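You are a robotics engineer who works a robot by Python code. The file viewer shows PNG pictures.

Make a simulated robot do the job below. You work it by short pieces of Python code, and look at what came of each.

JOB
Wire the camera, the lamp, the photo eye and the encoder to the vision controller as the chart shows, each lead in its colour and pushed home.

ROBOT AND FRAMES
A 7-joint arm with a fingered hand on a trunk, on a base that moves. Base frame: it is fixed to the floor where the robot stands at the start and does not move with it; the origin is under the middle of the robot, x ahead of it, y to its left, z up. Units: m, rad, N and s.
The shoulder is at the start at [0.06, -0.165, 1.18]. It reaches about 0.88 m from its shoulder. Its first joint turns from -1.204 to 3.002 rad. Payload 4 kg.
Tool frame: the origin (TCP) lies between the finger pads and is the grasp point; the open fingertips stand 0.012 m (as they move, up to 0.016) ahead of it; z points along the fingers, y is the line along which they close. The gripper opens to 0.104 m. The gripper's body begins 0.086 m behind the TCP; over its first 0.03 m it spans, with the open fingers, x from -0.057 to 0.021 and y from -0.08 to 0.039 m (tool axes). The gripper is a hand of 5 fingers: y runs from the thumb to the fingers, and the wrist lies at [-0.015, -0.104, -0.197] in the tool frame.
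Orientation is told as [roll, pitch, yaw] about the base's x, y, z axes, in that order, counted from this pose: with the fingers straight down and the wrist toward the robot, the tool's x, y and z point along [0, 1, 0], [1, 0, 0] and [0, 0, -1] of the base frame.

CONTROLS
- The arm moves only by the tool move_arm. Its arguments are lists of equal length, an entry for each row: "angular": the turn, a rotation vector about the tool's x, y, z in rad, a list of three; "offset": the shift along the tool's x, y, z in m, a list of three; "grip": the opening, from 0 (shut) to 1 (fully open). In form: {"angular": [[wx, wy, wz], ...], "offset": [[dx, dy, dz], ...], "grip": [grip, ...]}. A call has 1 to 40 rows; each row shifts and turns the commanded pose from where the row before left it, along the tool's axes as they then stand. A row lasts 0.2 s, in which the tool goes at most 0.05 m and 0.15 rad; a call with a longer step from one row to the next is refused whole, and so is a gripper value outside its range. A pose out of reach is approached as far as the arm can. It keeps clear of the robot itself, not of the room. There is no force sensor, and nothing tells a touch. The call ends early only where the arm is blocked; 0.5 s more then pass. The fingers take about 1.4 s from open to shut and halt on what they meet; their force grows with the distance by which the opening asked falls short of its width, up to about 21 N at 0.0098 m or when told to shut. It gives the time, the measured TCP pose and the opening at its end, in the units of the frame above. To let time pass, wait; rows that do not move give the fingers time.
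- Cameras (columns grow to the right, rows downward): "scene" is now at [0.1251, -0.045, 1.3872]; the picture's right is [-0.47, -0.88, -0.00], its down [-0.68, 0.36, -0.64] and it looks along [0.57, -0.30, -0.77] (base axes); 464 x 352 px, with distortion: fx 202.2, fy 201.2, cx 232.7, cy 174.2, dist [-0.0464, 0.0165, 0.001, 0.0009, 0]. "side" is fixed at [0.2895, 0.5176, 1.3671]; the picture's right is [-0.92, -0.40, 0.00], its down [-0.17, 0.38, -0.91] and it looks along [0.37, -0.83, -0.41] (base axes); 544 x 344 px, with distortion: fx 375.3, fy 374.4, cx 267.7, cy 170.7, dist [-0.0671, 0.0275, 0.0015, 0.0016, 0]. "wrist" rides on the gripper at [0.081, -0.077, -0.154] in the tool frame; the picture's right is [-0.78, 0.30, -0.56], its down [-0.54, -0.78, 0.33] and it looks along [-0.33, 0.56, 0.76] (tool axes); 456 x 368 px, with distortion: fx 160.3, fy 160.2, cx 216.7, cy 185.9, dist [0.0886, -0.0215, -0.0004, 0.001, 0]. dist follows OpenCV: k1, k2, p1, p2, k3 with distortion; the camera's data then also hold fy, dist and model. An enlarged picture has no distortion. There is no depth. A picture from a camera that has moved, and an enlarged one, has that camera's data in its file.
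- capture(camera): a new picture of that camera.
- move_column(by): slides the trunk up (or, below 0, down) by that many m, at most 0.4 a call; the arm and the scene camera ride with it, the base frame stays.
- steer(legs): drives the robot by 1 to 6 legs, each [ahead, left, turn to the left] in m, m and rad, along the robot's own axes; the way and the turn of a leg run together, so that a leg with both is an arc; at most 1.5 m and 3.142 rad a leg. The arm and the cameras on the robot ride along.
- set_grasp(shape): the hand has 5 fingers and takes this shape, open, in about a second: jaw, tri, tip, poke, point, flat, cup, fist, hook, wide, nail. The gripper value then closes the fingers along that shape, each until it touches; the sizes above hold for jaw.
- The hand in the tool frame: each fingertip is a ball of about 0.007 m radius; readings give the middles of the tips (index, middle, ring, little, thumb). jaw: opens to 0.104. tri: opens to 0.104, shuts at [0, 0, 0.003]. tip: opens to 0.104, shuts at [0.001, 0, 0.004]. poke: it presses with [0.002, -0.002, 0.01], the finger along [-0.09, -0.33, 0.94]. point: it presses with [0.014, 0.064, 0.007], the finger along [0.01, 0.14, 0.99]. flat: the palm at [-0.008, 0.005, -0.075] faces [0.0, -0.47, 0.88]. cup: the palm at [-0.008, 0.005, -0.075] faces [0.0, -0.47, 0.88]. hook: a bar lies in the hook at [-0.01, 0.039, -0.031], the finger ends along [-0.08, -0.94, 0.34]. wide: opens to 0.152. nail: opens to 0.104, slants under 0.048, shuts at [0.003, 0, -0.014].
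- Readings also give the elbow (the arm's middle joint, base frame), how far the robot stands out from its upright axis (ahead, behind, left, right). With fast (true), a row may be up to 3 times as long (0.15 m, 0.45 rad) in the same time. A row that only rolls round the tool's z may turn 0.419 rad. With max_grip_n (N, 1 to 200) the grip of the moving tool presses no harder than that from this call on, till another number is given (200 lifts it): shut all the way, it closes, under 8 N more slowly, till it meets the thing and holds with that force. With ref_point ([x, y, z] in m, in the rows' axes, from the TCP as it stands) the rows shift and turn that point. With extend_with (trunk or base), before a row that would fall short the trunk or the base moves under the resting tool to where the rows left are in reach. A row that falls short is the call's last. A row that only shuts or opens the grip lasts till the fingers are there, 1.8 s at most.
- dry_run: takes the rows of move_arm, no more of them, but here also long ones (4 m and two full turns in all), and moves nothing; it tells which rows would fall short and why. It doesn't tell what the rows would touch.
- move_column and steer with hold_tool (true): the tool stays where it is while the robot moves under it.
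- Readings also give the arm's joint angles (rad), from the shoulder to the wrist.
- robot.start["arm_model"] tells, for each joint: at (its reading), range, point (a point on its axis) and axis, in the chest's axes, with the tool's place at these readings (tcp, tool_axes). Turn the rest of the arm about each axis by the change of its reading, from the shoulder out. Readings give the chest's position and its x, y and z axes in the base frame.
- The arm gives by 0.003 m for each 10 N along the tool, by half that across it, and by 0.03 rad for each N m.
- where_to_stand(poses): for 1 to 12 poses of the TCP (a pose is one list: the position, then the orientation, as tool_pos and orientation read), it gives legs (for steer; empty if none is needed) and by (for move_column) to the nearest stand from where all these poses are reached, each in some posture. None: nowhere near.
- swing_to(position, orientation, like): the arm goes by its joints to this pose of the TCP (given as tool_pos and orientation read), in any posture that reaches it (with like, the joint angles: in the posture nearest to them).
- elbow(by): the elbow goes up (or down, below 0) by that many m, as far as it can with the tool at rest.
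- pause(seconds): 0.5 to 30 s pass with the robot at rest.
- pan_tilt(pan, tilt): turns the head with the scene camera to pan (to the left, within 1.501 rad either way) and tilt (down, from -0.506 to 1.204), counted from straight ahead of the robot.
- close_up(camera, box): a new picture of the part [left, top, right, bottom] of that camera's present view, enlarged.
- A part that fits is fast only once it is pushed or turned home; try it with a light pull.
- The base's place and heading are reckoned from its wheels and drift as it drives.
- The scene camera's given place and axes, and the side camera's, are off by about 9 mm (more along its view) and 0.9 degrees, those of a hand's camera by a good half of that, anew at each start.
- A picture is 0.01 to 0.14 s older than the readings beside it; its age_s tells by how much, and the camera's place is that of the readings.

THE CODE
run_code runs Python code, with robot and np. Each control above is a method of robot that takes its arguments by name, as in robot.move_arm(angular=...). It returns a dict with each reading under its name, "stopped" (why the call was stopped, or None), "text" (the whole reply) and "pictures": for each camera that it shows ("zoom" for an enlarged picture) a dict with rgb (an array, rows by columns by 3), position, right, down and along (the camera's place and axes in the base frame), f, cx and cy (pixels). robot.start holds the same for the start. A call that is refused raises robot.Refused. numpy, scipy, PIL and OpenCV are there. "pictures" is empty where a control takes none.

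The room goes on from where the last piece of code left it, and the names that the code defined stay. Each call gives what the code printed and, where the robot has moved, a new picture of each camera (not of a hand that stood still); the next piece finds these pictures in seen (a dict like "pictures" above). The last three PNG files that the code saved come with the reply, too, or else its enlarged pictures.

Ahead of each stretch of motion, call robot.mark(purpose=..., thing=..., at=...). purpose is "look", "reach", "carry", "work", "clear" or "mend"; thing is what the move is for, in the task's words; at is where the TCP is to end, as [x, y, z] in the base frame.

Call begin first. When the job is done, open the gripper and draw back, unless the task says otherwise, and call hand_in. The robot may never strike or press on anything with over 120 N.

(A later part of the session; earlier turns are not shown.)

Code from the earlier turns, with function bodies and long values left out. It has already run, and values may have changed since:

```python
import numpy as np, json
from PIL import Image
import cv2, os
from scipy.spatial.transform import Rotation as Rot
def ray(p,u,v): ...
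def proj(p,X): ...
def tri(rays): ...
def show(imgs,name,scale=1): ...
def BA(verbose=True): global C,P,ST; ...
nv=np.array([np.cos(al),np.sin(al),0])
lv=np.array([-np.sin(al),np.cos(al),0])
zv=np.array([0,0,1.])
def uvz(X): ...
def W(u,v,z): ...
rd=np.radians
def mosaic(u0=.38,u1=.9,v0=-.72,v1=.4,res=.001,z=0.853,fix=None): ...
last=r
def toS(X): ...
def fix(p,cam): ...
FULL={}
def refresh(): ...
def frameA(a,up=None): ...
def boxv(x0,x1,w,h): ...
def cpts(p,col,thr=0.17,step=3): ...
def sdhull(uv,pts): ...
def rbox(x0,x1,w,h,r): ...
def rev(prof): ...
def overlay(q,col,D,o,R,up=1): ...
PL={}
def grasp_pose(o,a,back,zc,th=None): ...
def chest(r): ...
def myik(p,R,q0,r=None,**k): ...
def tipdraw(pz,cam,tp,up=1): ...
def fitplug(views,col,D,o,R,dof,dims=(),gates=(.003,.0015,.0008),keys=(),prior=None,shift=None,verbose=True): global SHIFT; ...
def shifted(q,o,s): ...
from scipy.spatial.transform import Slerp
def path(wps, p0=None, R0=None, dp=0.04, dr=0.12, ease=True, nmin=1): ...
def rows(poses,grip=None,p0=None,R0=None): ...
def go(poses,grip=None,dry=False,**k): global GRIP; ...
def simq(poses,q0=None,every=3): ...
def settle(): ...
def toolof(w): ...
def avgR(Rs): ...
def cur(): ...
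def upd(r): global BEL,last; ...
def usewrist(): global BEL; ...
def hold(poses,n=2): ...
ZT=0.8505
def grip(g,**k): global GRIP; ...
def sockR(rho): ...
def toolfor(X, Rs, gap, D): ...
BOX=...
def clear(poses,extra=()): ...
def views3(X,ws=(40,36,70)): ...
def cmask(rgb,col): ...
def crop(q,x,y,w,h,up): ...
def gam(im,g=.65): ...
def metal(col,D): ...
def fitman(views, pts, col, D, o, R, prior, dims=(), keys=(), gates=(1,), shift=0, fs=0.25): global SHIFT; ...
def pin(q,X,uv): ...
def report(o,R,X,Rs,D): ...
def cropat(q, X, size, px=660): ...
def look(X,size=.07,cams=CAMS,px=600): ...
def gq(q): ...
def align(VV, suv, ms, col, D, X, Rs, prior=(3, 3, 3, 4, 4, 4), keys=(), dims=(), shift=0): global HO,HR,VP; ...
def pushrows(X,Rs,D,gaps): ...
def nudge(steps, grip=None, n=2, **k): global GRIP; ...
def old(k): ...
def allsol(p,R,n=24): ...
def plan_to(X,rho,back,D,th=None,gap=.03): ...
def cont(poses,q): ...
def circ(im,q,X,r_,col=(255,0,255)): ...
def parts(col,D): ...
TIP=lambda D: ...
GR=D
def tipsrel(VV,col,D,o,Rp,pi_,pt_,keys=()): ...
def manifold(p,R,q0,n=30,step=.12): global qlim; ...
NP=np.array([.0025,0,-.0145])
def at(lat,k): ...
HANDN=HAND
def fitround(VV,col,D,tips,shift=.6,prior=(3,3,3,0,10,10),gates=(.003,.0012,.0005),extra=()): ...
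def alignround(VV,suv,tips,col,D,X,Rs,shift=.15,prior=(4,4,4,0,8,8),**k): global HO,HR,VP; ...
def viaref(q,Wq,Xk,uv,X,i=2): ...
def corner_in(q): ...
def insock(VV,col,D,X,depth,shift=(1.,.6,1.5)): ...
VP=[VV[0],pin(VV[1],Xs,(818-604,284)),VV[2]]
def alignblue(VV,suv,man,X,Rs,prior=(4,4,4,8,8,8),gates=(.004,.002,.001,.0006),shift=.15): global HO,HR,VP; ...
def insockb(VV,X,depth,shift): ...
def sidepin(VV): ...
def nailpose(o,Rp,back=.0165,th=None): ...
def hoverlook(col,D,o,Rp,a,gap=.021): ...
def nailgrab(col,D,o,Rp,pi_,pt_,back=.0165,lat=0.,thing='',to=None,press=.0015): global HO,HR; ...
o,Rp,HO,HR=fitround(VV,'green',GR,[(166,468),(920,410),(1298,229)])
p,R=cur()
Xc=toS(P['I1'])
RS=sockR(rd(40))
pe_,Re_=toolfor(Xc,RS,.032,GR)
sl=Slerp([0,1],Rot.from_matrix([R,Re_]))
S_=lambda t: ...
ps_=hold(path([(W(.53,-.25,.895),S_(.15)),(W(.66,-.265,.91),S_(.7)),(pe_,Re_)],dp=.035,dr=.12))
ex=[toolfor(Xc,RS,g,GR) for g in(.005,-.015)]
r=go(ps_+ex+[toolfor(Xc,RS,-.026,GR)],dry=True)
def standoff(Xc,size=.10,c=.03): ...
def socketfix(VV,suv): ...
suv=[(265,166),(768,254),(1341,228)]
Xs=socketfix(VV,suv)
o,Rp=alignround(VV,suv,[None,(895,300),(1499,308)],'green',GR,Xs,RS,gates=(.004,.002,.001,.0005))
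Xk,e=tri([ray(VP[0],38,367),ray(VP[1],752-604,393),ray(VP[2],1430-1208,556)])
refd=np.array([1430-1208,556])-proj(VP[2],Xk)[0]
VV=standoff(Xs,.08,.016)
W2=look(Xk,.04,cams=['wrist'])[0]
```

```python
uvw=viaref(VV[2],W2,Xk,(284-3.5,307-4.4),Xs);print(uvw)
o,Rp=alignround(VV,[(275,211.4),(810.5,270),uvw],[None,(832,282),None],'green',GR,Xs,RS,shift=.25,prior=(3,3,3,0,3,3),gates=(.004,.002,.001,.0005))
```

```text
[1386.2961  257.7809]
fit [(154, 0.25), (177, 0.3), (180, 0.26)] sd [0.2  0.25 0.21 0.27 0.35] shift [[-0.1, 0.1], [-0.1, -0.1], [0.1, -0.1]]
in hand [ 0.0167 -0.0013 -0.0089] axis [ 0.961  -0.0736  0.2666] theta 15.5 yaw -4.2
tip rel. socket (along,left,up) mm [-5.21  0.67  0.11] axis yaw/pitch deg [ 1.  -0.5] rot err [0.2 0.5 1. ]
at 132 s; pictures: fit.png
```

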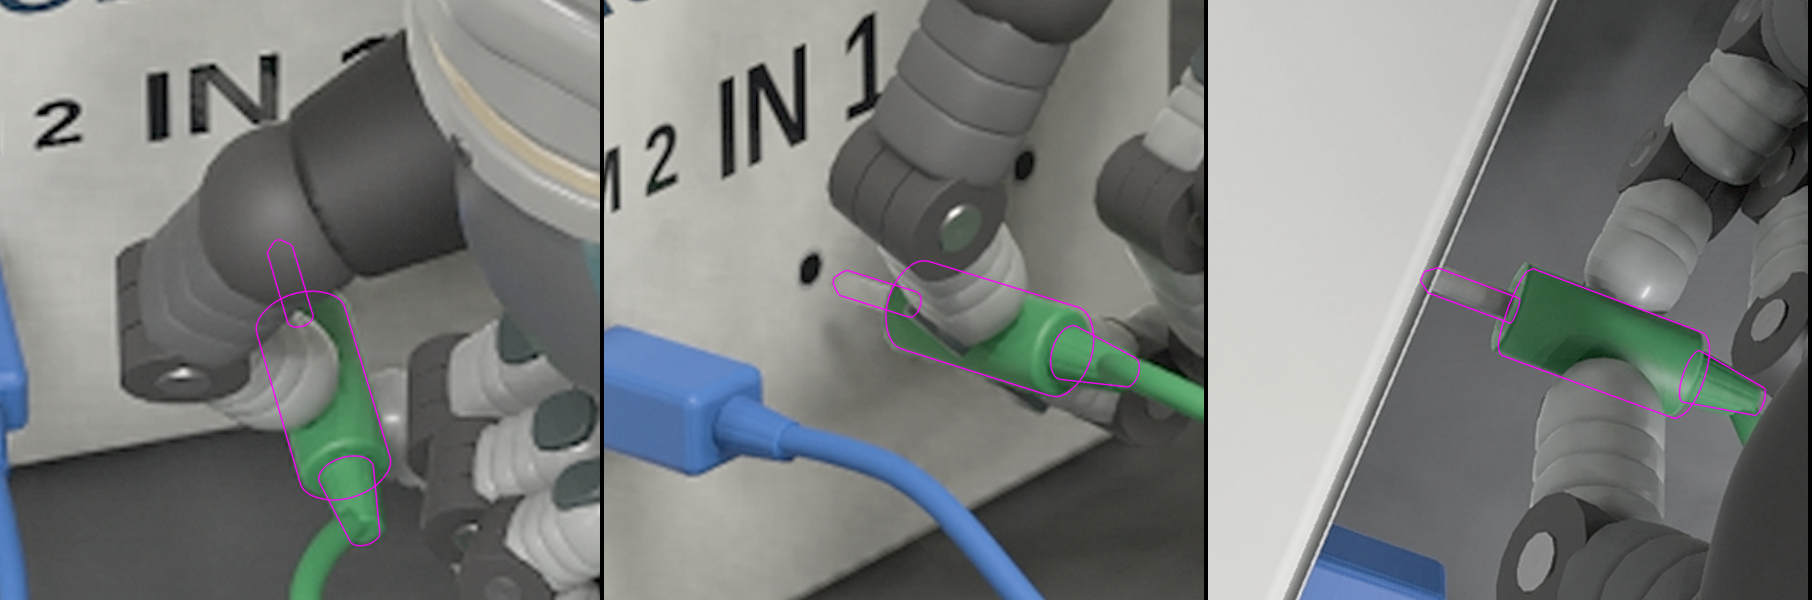

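```python
robot.mark(purpose='work',thing='second green lead plug into IN 1',at=[float(x) for x in toolfor(Xs,RS,-.0135,GR)[0]])
dS=np.array([810.5-604,270])-proj(VV[1],Xs)[0];dS*=8/7
go(hold(pushrows(Xs,RS,GR,[.003,.001,-.001,-.003,-.0055,-.008,-.0105])),max_grip_n=200)
VV=look(Xs-nv*.012,.07);show([gam(q['rgb']) for q in VV],'a.png');o,Rp=insock(sidepin(VV),'green',GR,Xs,.007,shift=(1.5,.1,1.5))
```

```text
t=134.0 stopped: None tcp(uvz) [ 0.8196 -0.2273  0.8885] gap 0.0053 q [0.709, 0.904, -1.044, 1.503, 0.976, -1.21, 2.594] chest z 1.3453
   err mm [-2.8  0.6 -1.3] rad [ 0.0001 -0.0005  0.0039]
fit [(223, 0.31), (228, 0.37), (161, 0.31)] sd [0.37 0.26 0.21 0.61 0.48] shift [[-0.5, 0.6], [0.0, -0.0], [-1.6, 0.6]]
body front to face mm 5.7 yaw/pitch deg [2.2 3.5]
at 134 s; pictures: scene, wrist, side, a.png, fit.png
```

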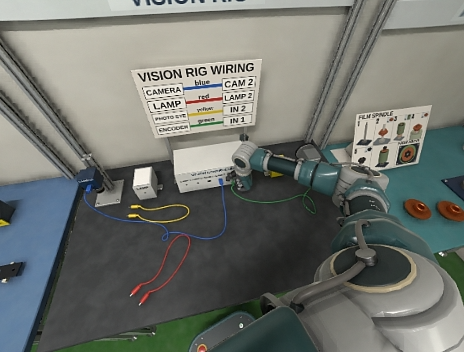

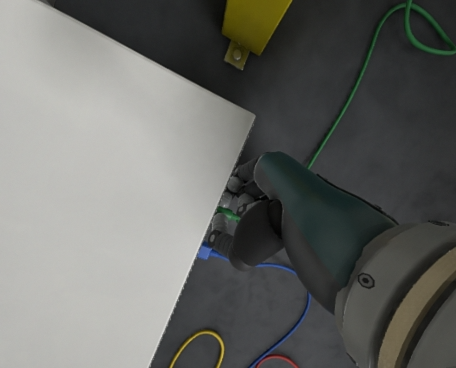

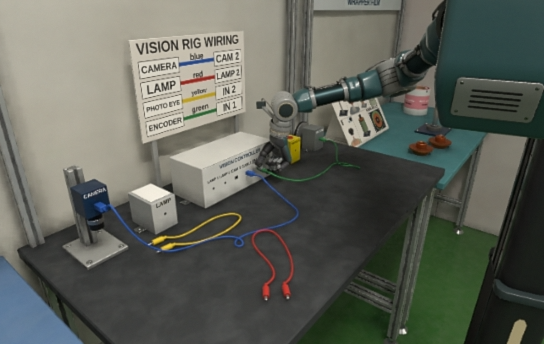

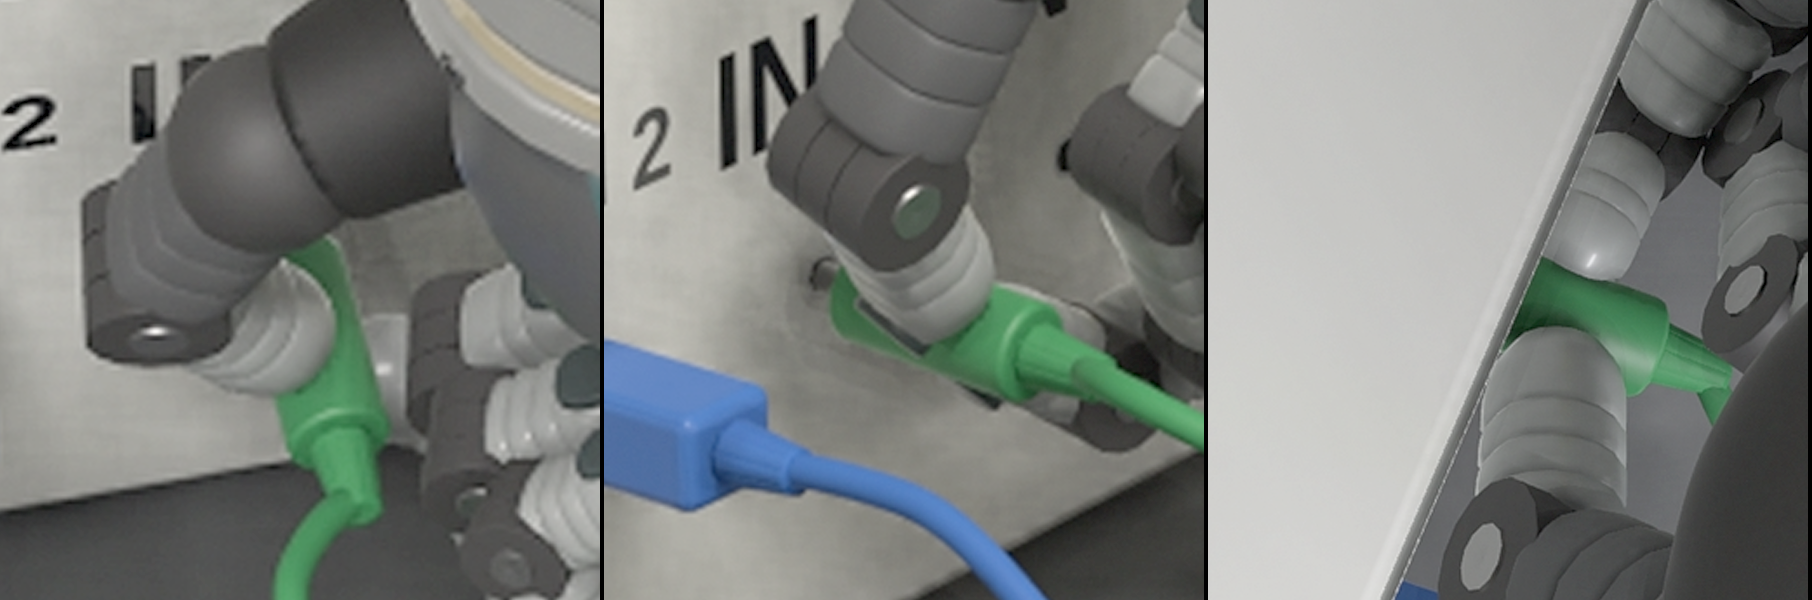

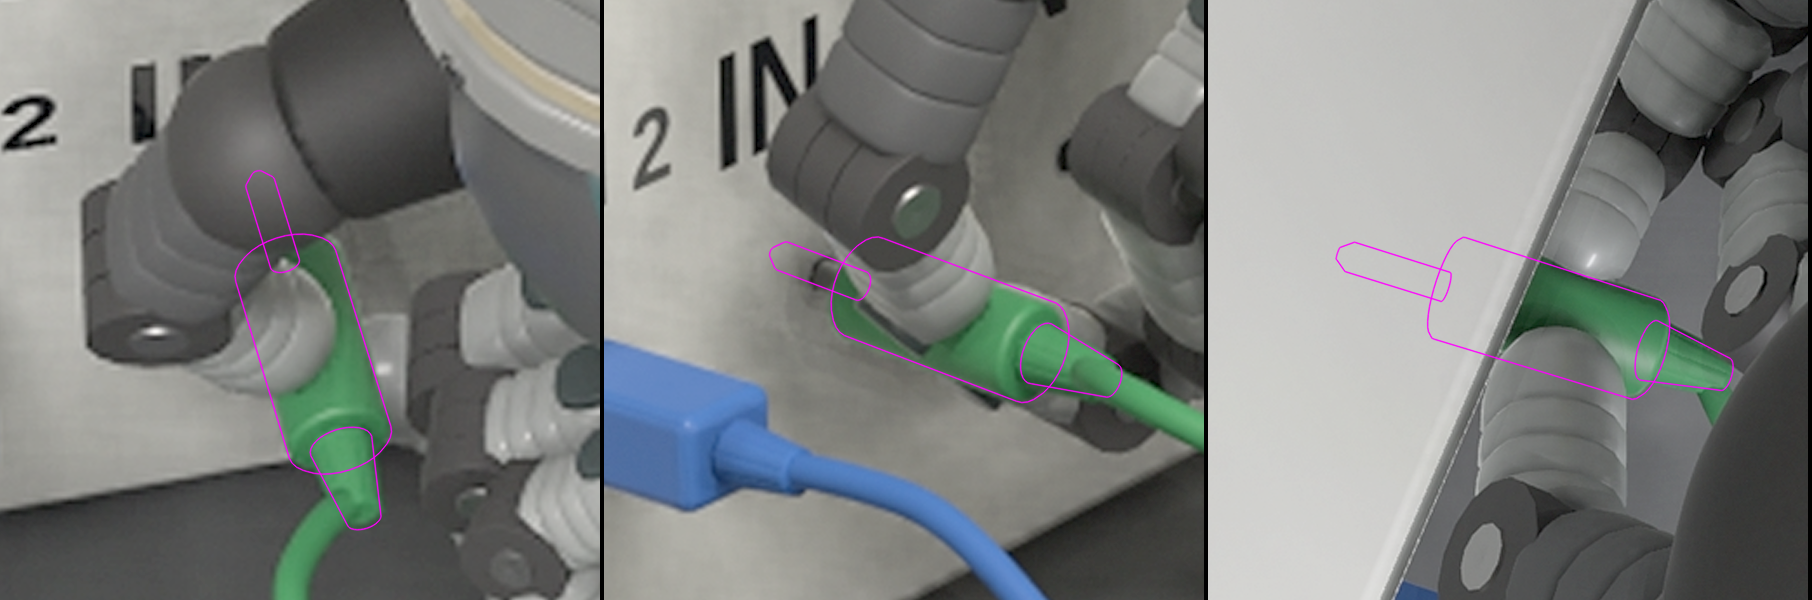

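```python
nudge([lv*.0008+zv*.0013+nv*.001]+[lv*.00015+zv*.0003+nv*.0022]*5);print(last['fingertips'][0],last['fingertips'][4])
VV=look(Xs-nv*.012,.07);o,Rp=insock(sidepin(VV),'green',GR,Xs,.012,shift=(1.5,.1,1.5))
```

```text
t=135.7 stopped: None tcp(uvz) [ 0.827  -0.2267  0.8902] gap 0.0052 q [0.726, 0.883, -1.04, 1.461, 0.984, -1.22, 2.569] chest z 1.3454
[0.0034, 0.0088, -0.014] [0.001, -0.0113, -0.0161]
fit [(230, 0.28), (212, 0.39), (124, 0.32)] sd [0.49 0.26 0.21 0.57 0.54] shift [[-0.5, -0.2], [0.0, -0.0], [-1.4, 0.6]]
body front to face mm 0.4 yaw/pitch deg [0.9 0.3]
at 136 s; pictures: scene, wrist, side, fit.png
```

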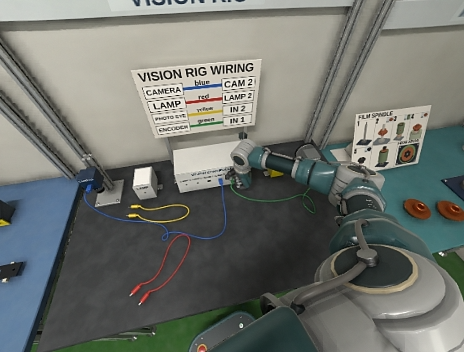

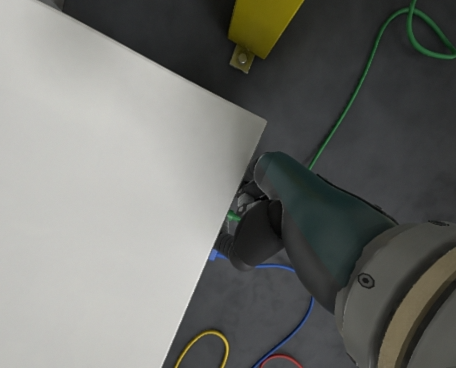

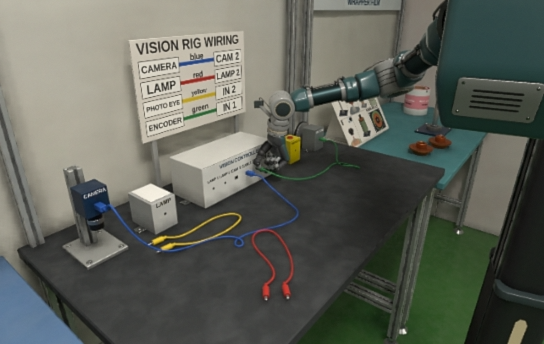

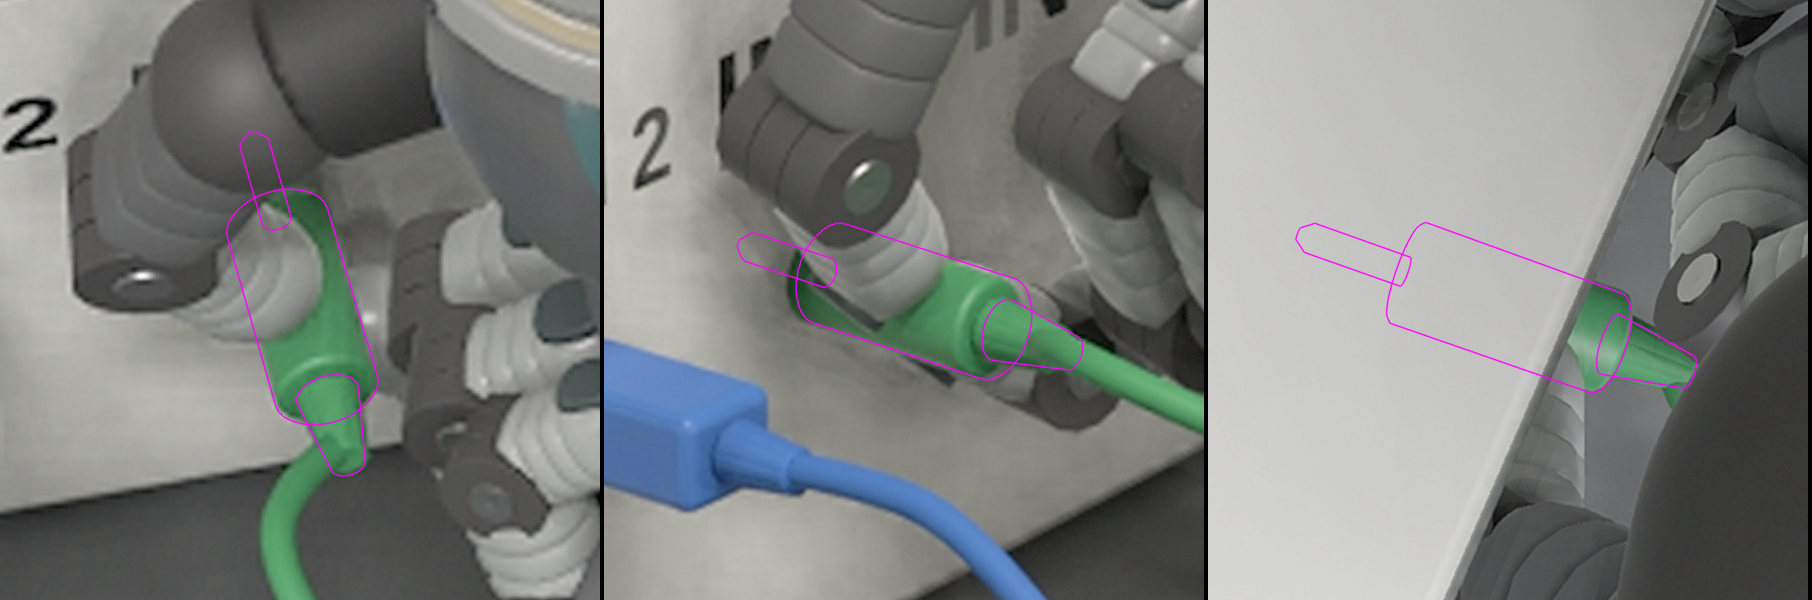

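```python
nudge([-nv*.004-zv*.0007-lv*.0003,-nv*.004-zv*.0006-lv*.0003,-nv*.0025])
VV=look(Xs-nv*.012,.07);o,Rp=insock(sidepin(VV),'green',GR,Xs,.0138,shift=(1.5,.1,1.5))
VY=look(W(.775,.16,.858),.13,cams=['scene','side'],px=800)
YE=dict(GR)
for nm,tp in(('y1',toS(P['y1tip'])),('y2',toS(P['y2tip']))):
    a=np.array([np.cos(rd(71)),np.sin(rd(71)),0]);o0=tp-a*.013;o0[2]=.857
    o,Rp,D=fitman(VY,[cpts(q,'yellow') for q in VY],'yellow',YE,o0,frameA(a),[4,4,1,0,1,10],dims=('L','r'),gates=(.005,.003,.0015,.0006),shift=.7)
    PL[nm]=(o,Rp);print(nm,uvz(o),np.degrees(np.arctan2(Rp[1,0],Rp[0,0])),D)
ims=[]
for q,s in zip(VY,SHIFT):
    q2=shifted(q,o,s);q2['rgb']=overlay(gq(q2),'yellow',YE,*PL['y1']);ims.append(overlay(q2,'yellow',YE,*PL['y2']))
show(ims,'a.png')
# blue lead near the yellow plugs
def centerline(q,col):
    m=(cmask(q['rgb'],col)>.2).astype(np.uint8);d=cv2.distanceTransform(m,cv2.DIST_L2,5);r_=(d>=cv2.dilate(d,np.ones((3,3)))-.3)&(d>3);v,u=np.nonzero(r_);return np.c_[u,v].astype(float)
c0,c1=[centerline(q,'blue') for q in VY];r1=[ray(VY[1],*c) for c in c1]
for c in c0[np.argsort(c0[:,0])][::max(len(c0)//12,1)]:
    r0=ray(VY[0],*c);best=min((tri([r0,r]) for r in r1[::2]),key=lambda t:t[1][0]);print(uvz(best[0]),round(best[1][0],4))
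```

```text
t=136.8 stopped: None tcp(uvz) [ 0.8248 -0.2271  0.8913] gap 0.0052 q [0.712, 0.899, -1.035, 1.497, 0.974, -1.215, 2.588] chest z 1.3458
fit [(226, 0.28), (223, 0.36), (135, 0.34)] sd [0.38 0.26 0.21 0.58 0.51] shift [[-0.7, 0.8], [0.0, -0.0], [-0.5, 0.8]]
body front to face mm -0.5 yaw/pitch deg [ 0.1 -0.1]
fit [(228, 0.19), (198, 0.2)] sd [0.46 0.73 0.6  0.64 0.65 0.22 0.04] shift [[0.1, 0.2], [0.1, -0.2]]
y1 [0.8072 0.1766 0.8578] 67.2257374402638 {'L': 0.0269153, 'r': 0.0065263, 'bl': 0.0103141, 'pr': 0.00175, 'sl': 0.0131182}
fit [(240, 0.18), (176, 0.24)] sd [0.5  0.72 0.66 0.6  0.61 0.21 0.05] shift [[0.0, 0.3], [-0.0, -0.3]]
y2 [0.7677 0.1816 0.858 ] 66.97679781747634 {'L': 0.0269212, 'r': 0.0064619, 'bl': 0.0103141, 'pr': 0.00175, 'sl': 0.0131182}
[0.7426 0.2057 0.8856] 0.0001
[0.742  0.1987 0.8798] 0.0
[0.7415 0.191  0.8741] 0.0
[0.7409 0.1826 0.8692] 0.0
[0.7402 0.1738 0.8652] 0.0001
[0.7391 0.1642 0.8616] 0.0
[0.7378 0.1548 0.8589] 0.0
[0.7364 0.146  0.8572] 0.0
[0.7348 0.1368 0.8558] 0.0
[0.7324 0.1266 0.8551] 0.0
[0.7298 0.1163 0.8545] 0.0
[0.7328 0.1107 0.8485] 0.0025
[0.7368 0.1045 0.8413] 0.0057
at 137 s; pictures: scene, wrist, side, fit.png, a.png
```

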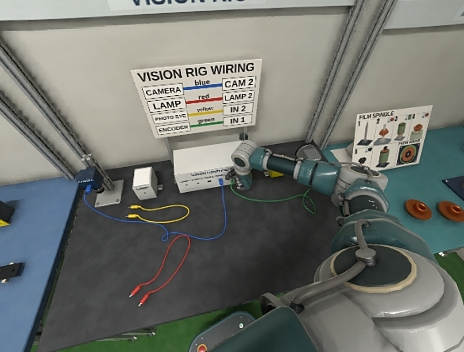

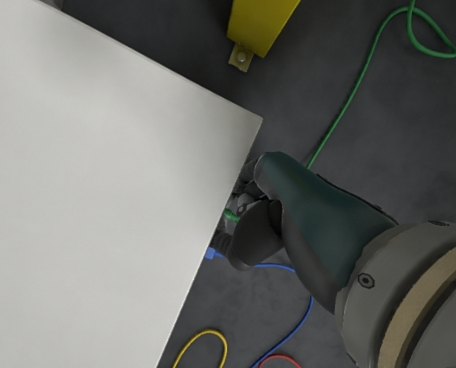

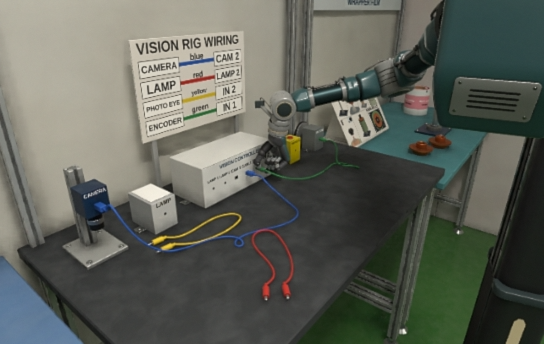

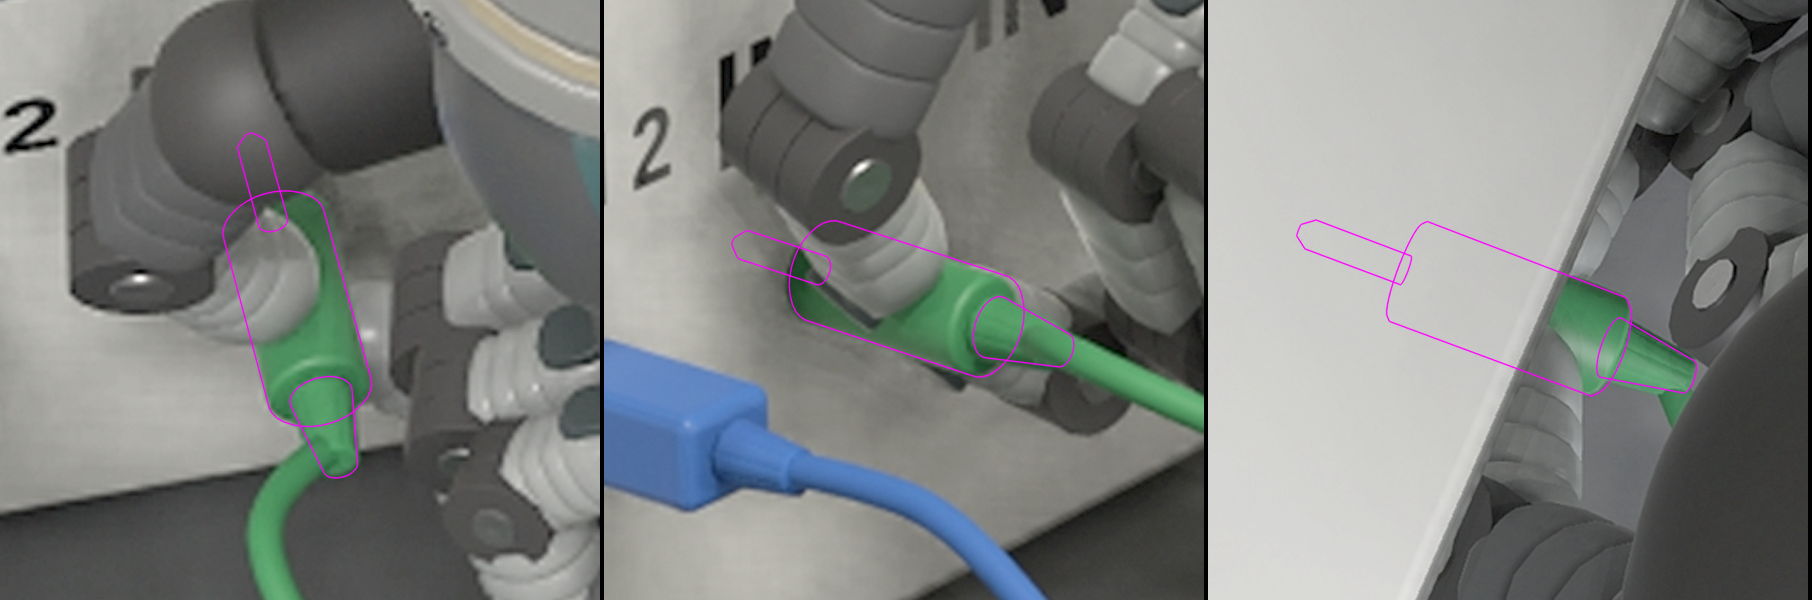

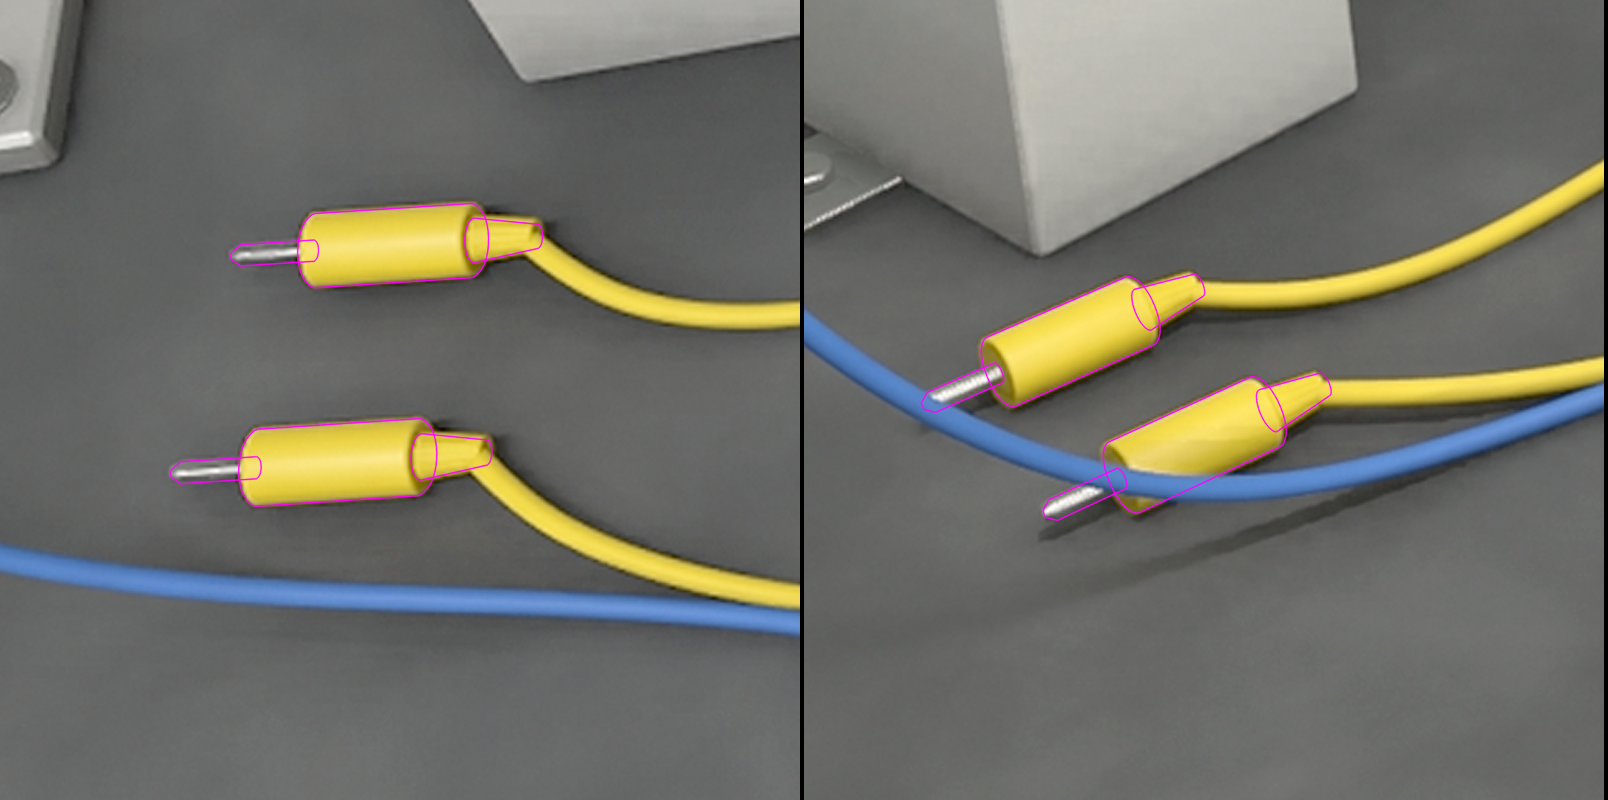

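```python
import inspect
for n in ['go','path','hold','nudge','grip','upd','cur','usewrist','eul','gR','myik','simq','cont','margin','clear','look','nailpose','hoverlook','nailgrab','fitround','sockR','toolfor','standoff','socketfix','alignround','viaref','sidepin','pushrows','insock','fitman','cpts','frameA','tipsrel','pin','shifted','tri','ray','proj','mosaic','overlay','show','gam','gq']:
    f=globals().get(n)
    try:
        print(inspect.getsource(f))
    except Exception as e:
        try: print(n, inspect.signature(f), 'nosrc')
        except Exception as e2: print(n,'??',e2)
```

```text
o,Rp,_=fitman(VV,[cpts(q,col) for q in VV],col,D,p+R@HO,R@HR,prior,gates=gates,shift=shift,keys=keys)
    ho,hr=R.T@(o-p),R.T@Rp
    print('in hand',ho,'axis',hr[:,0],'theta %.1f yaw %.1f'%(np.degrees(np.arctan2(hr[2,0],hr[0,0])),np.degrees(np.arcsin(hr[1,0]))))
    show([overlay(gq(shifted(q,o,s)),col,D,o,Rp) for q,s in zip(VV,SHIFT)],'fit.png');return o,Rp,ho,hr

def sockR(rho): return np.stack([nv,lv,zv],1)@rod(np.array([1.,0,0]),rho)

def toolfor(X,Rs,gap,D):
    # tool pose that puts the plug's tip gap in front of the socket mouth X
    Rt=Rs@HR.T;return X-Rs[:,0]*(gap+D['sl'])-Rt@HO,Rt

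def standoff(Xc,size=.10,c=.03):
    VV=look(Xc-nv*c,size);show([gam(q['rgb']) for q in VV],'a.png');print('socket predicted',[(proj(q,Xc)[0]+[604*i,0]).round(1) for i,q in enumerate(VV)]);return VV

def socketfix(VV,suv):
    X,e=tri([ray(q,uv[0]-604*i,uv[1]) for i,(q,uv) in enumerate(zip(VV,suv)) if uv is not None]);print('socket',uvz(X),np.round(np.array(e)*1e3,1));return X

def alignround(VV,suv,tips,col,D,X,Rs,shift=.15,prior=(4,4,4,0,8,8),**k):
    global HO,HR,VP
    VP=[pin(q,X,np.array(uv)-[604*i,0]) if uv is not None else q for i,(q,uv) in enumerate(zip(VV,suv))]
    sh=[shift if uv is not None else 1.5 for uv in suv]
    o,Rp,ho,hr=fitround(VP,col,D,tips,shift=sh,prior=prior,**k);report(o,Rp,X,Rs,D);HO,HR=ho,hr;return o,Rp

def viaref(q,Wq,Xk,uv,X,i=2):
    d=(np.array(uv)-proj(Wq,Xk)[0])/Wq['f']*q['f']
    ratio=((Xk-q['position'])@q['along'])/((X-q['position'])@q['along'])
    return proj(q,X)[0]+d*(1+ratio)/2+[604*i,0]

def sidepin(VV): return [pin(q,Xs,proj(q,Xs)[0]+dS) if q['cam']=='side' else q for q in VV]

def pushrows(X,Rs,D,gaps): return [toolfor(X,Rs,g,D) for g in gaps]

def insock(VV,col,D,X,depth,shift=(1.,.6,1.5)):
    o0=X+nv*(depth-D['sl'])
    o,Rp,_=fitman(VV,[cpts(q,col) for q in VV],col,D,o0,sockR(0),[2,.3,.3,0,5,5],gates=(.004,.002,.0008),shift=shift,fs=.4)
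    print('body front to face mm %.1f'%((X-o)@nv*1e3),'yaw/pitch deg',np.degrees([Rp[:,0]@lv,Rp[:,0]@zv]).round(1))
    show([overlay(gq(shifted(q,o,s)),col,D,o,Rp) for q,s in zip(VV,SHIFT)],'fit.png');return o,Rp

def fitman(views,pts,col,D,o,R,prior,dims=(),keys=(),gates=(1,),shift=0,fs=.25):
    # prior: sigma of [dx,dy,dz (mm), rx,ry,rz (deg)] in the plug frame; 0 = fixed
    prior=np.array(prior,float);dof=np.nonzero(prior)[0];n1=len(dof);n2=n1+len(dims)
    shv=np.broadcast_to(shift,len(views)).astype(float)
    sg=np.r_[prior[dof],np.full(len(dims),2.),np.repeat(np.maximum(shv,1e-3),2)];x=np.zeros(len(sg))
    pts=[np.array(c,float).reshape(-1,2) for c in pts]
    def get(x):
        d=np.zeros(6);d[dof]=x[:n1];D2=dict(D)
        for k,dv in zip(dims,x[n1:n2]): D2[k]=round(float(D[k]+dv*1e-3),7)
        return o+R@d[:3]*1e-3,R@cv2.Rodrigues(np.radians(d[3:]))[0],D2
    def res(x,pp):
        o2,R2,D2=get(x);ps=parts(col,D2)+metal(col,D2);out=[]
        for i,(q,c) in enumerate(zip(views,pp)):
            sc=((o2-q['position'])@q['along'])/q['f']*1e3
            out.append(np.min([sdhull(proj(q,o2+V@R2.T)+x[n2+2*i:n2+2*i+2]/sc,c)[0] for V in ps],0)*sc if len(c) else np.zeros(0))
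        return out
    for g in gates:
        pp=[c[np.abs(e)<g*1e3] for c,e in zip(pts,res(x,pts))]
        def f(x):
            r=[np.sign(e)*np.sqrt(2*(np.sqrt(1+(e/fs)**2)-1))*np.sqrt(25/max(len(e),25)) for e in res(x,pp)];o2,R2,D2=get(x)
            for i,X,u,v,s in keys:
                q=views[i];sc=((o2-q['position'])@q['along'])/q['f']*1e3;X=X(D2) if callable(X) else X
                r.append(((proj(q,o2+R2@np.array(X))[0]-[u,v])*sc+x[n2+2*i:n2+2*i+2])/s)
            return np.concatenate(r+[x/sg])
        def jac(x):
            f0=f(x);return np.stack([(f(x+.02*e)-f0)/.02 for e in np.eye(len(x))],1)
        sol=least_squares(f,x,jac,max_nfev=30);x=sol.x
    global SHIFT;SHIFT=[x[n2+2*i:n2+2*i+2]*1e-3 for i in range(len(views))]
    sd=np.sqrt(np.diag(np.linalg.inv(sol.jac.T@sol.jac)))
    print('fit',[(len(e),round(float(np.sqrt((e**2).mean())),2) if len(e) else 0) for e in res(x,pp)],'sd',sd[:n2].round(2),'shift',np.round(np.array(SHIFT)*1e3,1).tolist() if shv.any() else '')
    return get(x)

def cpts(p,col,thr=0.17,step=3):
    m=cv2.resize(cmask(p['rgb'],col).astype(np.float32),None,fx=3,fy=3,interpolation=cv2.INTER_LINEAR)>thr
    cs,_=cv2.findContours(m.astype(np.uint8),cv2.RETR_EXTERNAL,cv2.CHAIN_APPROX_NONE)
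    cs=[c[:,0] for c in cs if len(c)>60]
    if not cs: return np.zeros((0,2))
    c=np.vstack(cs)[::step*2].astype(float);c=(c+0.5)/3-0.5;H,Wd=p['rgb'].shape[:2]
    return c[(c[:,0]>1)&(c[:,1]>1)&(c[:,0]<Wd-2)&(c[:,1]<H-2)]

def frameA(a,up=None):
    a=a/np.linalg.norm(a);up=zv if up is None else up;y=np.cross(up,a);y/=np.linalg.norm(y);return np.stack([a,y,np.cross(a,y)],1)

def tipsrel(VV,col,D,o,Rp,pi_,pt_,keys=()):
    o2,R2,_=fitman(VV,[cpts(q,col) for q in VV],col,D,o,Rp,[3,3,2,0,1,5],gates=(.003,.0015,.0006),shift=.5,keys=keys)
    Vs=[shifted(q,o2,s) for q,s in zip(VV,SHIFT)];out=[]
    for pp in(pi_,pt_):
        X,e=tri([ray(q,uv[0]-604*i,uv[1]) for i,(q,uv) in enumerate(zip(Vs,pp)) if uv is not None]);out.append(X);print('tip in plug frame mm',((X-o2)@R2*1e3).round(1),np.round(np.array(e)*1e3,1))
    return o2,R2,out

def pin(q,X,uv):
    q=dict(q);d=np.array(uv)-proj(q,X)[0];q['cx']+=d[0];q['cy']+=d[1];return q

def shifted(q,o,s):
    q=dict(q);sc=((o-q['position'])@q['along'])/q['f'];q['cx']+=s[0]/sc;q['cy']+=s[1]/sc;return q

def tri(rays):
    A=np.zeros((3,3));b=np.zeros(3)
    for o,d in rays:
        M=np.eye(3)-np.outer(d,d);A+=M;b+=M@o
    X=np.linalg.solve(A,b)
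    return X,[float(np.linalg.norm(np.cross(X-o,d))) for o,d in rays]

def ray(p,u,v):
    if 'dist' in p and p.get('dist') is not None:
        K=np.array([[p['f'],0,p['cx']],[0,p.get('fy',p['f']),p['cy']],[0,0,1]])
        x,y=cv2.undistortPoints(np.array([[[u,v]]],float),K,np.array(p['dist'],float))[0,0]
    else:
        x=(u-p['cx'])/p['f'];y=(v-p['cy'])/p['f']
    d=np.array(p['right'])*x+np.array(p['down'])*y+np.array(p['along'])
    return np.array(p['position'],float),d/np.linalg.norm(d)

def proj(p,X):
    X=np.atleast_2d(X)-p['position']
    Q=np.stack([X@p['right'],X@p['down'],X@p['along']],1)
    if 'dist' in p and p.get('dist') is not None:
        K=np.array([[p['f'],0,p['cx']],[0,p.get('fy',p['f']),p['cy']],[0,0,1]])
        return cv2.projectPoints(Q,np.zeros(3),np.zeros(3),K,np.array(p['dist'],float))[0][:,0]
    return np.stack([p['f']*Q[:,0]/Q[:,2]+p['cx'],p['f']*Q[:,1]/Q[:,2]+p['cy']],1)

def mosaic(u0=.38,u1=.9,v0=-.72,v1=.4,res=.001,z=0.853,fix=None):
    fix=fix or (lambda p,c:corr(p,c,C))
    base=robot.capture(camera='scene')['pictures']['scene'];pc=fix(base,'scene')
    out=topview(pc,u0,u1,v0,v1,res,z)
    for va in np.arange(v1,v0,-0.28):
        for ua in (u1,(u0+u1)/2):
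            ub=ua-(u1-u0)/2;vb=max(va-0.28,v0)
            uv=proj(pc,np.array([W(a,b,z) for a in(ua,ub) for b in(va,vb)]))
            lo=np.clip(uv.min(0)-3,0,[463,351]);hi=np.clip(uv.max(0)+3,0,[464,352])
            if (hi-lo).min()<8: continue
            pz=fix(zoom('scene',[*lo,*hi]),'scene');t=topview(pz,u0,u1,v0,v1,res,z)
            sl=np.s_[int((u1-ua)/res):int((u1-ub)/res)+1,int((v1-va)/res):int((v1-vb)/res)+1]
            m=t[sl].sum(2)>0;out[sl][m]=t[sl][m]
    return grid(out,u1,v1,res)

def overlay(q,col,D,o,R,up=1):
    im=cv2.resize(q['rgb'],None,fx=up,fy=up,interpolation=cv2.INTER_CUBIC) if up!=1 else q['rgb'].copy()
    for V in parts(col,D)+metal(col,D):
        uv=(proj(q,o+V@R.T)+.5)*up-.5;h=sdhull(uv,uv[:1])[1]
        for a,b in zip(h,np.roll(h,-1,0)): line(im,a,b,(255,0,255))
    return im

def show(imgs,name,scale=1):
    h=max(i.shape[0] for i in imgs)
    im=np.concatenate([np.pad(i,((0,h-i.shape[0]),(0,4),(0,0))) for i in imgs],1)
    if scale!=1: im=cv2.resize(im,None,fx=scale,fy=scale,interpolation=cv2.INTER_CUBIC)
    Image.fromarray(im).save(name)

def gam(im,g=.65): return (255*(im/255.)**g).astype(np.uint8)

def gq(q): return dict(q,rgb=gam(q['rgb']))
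at 137 s; pictures: none, as the robot has not moved
```

```python
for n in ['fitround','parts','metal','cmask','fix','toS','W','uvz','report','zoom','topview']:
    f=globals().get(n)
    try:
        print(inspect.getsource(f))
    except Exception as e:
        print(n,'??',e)
print(GR,YE,globals().get('RE'),globals().get('BL'))
print(HO,HR,dS,Xs,uvz(Xs))
print(cur())
print(P.keys(),PL.keys())
print(np.round(HANDN,3) if not isinstance(HANDN,dict) else HANDN)
```

```text
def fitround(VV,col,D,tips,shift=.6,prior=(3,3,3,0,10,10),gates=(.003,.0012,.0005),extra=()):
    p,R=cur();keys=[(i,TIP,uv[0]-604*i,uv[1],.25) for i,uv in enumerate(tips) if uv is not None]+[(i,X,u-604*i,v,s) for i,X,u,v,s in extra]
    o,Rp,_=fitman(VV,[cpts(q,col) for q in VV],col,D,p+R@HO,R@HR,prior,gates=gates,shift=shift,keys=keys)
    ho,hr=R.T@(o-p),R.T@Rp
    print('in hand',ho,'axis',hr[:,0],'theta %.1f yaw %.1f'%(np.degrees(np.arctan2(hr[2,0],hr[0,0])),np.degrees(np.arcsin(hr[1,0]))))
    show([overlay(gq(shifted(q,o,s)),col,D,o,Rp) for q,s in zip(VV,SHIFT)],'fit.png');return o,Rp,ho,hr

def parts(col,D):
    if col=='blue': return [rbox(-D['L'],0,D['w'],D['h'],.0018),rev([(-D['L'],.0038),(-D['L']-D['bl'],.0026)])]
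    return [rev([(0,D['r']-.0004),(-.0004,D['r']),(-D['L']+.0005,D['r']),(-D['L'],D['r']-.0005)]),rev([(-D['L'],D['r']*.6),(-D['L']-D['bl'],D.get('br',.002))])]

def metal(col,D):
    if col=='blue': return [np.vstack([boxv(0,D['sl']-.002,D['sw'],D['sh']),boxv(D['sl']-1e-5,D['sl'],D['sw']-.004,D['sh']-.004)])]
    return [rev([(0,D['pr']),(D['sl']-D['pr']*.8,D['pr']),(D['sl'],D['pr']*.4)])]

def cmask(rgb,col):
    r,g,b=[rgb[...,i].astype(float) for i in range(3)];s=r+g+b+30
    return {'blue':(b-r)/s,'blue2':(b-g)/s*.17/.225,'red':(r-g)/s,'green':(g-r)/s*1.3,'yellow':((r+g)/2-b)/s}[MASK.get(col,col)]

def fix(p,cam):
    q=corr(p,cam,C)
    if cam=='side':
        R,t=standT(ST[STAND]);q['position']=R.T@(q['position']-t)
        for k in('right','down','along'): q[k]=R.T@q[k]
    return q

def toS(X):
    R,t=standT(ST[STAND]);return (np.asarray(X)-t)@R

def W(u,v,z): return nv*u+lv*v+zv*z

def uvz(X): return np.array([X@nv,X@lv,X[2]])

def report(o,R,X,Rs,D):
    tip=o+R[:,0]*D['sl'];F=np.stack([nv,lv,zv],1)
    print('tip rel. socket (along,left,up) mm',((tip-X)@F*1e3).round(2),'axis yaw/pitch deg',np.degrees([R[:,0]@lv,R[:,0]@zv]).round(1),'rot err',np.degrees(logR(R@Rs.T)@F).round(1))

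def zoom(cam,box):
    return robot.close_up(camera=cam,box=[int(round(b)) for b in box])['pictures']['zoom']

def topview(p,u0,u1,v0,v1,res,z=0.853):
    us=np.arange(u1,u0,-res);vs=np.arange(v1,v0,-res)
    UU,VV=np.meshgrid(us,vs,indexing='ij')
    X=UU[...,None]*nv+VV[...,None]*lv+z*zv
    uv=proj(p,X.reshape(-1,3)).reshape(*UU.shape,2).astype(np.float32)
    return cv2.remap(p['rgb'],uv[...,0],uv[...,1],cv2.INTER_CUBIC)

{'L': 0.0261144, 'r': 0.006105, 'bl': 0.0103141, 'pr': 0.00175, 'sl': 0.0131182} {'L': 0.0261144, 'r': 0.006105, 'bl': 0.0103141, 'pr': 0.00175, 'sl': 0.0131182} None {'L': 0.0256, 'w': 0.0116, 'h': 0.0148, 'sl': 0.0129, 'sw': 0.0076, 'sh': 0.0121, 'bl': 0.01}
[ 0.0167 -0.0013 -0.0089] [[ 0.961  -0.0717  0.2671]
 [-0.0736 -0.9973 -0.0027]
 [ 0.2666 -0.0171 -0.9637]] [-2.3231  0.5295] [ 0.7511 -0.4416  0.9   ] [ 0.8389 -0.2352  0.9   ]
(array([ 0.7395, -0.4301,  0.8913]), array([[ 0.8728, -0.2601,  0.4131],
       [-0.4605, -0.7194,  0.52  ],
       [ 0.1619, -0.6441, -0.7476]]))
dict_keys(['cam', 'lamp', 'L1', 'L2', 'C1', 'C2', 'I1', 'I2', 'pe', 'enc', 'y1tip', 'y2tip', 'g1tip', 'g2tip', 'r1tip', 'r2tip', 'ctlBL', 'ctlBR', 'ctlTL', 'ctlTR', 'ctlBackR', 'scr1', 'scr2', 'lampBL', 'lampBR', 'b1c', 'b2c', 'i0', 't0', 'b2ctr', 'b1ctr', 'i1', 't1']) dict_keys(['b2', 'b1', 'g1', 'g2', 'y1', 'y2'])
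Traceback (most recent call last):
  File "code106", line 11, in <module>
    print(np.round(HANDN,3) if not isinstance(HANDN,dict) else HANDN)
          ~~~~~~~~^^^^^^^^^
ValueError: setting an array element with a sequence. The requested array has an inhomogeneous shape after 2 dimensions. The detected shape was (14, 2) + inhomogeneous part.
at 137 s; pictures: none, as the robot has not moved
```

```python
refresh()
print(HANDN,NP,BOX,ZT)
show([gam(FULL['scene']['rgb']),gam(FULL['side']['rgb']),gam(FULL['wrist']['rgb'])],'a.png',1.3)
Image.fromarray(gam(mosaic(fix=fix))).save('m.png')
print(last['text'])
```

```text
[((-0.015, -0.104, -0.197), 0.055), ((-0.015, -0.05, -0.13), 0.045), ((0.081, -0.077, -0.154), 0.025), ((0.012, 0.03, -0.07), 0.012), ((-0.046, 0.02, -0.06), 0.012), ((-0.048, 0.016, -0.035), 0.009), ((-0.03, 0.025, -0.025), 0.009), ((-0.012, 0.034, -0.02), 0.009), ((0.004, 0.046, -0.04), 0.009), ((0.003, 0.03, -0.019), 0.008), ((0.003, -0.037, -0.021), 0.009), ((0.0, -0.04, -0.065), 0.016), ((0.003, 0.011, -0.014), 0.007), ((0.003, -0.013, -0.016), 0.008)] [ 0.0025  0.     -0.0145] {'ctl': (0.839, 0.98, -0.32, -0.02, 0.969), 'lamp': (0.84, 0.91, 0.075, 0.145, 0.93), 'pe': (0.84, 0.9, -0.475, -0.42, 0.945), 'enc': (0.84, 0.95, -0.645, -0.57, 0.95), 'cam': (0.84, 0.95, 0.24, 0.3, 1.02), 'post': (0.89, 0.95, 0.24, 0.3, 1.08), 'chart': (0.96, 1.1, -0.45, 0.1, 1.6)} 0.8505
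time: 136.8
tool_pos: [0.7394, -0.4297, 0.8909]
orientation: [0.213, 0.7, -1.917]
finger_gap: 0.0052
shape: nail
fingertips: [[0.0034, 0.0088, -0.014], [-0.0081, -0.0029, -0.0588], [-0.0246, -0.0044, -0.0649], [-0.0369, -0.0049, -0.0695], [0.0033, -0.0113, -0.0148]]
joint angles: [0.712, 0.899, -1.035, 1.497, 0.974, -1.215, 2.588]
elbow: [0.3879, -0.579, 1.1821]
joints allow a turn about the tool's z of: [1.222, -6.283]
trunk travel left (down, up): [-0.841, 0.069]
robot x, y, heading: [0.1724, -0.1596, -0.001]
stands out: [0.58, 0.24, 0.24, 0.502]
chest position: [0.1791, -0.1655, 1.3458]
chest axes: [[1.0, -0.0021, -0.003], [0.0021, 1.0, 0.0039], [0.003, -0.0039, 1.0]]
head pan, tilt: [-0.487, 0.873]
at 137 s; pictures: a.png, m.png
```

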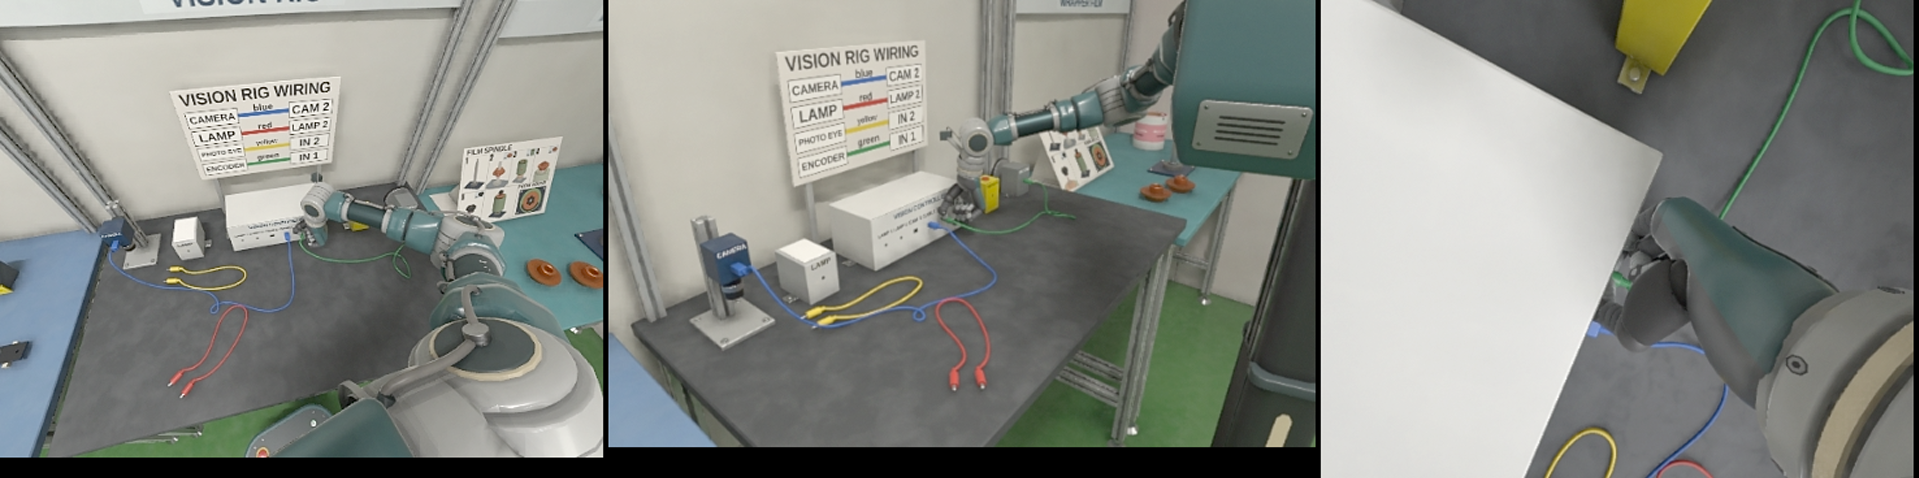

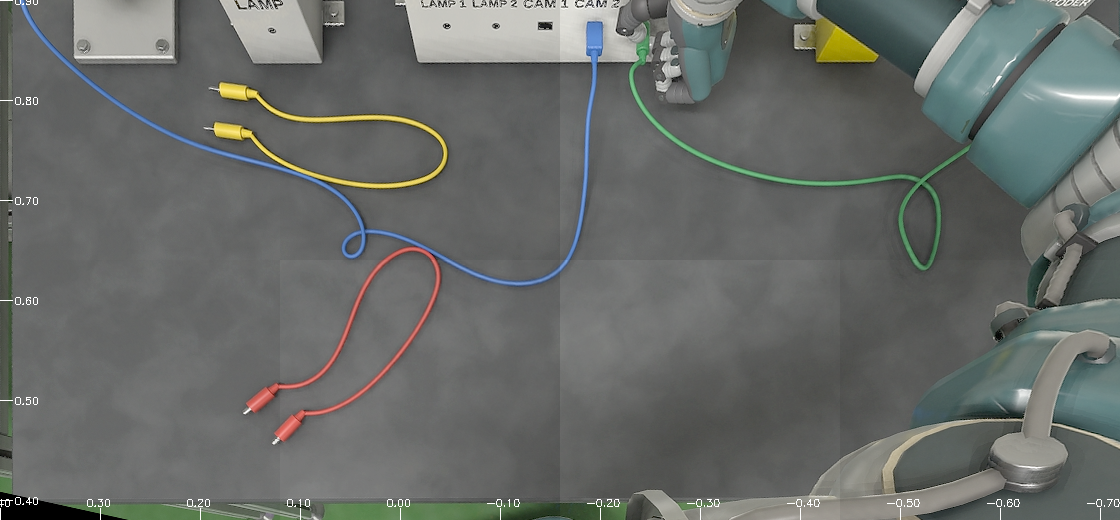

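```python
o,Rp=PL['y2']
V=look(o-Rp[:,0]*.012,.09,cams=['scene','side'])
show([overlay(gq(q),'yellow',YE,o,Rp) for q in V],'a.png')
pg,Rg,a=nailpose(o,Rp)
yv=np.cross(-zv,a)
hov=pg+zv*.021-yv*.001
p0,R0=cur()
sl=Slerp([0,1],Rot.from_matrix([R0,Rg]))
wps=[(p0-R0[:,2]*.024-nv*.006,R0),(p0-R0[:,2]*.06-nv*.04+zv*.015,sl(.05).as_matrix()),(W(.73,-.08,.985),sl(.5).as_matrix()),(hov+zv*.06-lv*.015-nv*.005,sl(.97).as_matrix()),(hov,Rg)]
ps_=path(wps,dp=.04,dr=.12)
print(len(ps_),uvz(hov))
clear(ps_[2:],extra=['C2','cam'])
simq(ps_)
go(ps_,grip=.24,dry=True);
```

```text
18 [0.7645 0.1668 0.8643]
{'table': (0.021, 15, 6), 'lamp': (0.023, 15, 8)}
0 0.000 m0.43 [ 0.66  0.95 -0.96  1.56  0.98 -1.24  2.57] el [ 0.52 -0.48  1.19] wr [ 0.76 -0.28  1.12]
3 0.000 m0.50 [ 0.54  1.11 -0.82  1.88  0.93 -1.33  2.5 ] el [ 0.48 -0.52  1.21] wr [ 0.7  -0.29  1.17]
6 0.000 m0.47 [ 0.59  0.9  -0.86  2.    0.68 -1.54  2.38] el [ 0.51 -0.47  1.17] wr [ 0.66 -0.19  1.19]
9 0.000 m0.35 [ 0.69  0.63 -1.02  1.98  0.45 -1.66  2.21] el [ 0.54 -0.39  1.13] wr [ 0.63 -0.08  1.18]
12 0.000 m0.43 [ 0.81  0.32 -1.18  1.68  0.29 -1.58  1.98] el [ 0.57 -0.28  1.12] wr [0.64 0.03 1.16]
15 0.000 m0.51 [ 0.86  0.11 -1.29  1.32  0.19 -1.33  1.74] el [ 0.57 -0.21  1.13] wr [0.65 0.11 1.11]
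17 0.000 m0.43 [ 0.81  0.03 -1.3   1.11  0.11 -1.16  1.72] el [ 0.55 -0.18  1.11] wr [0.65 0.12 1.05]
every row is in reach
fingertips at the last pose, as now bent (base frame): [[0.789, -0.036, 0.877], [0.77, -0.053, 0.918], [0.761, -0.068, 0.919], [0.755, -0.08, 0.921], [0.769, -0.029, 0.878]]
at 137 s; pictures: scene, wrist, side, a.png
```

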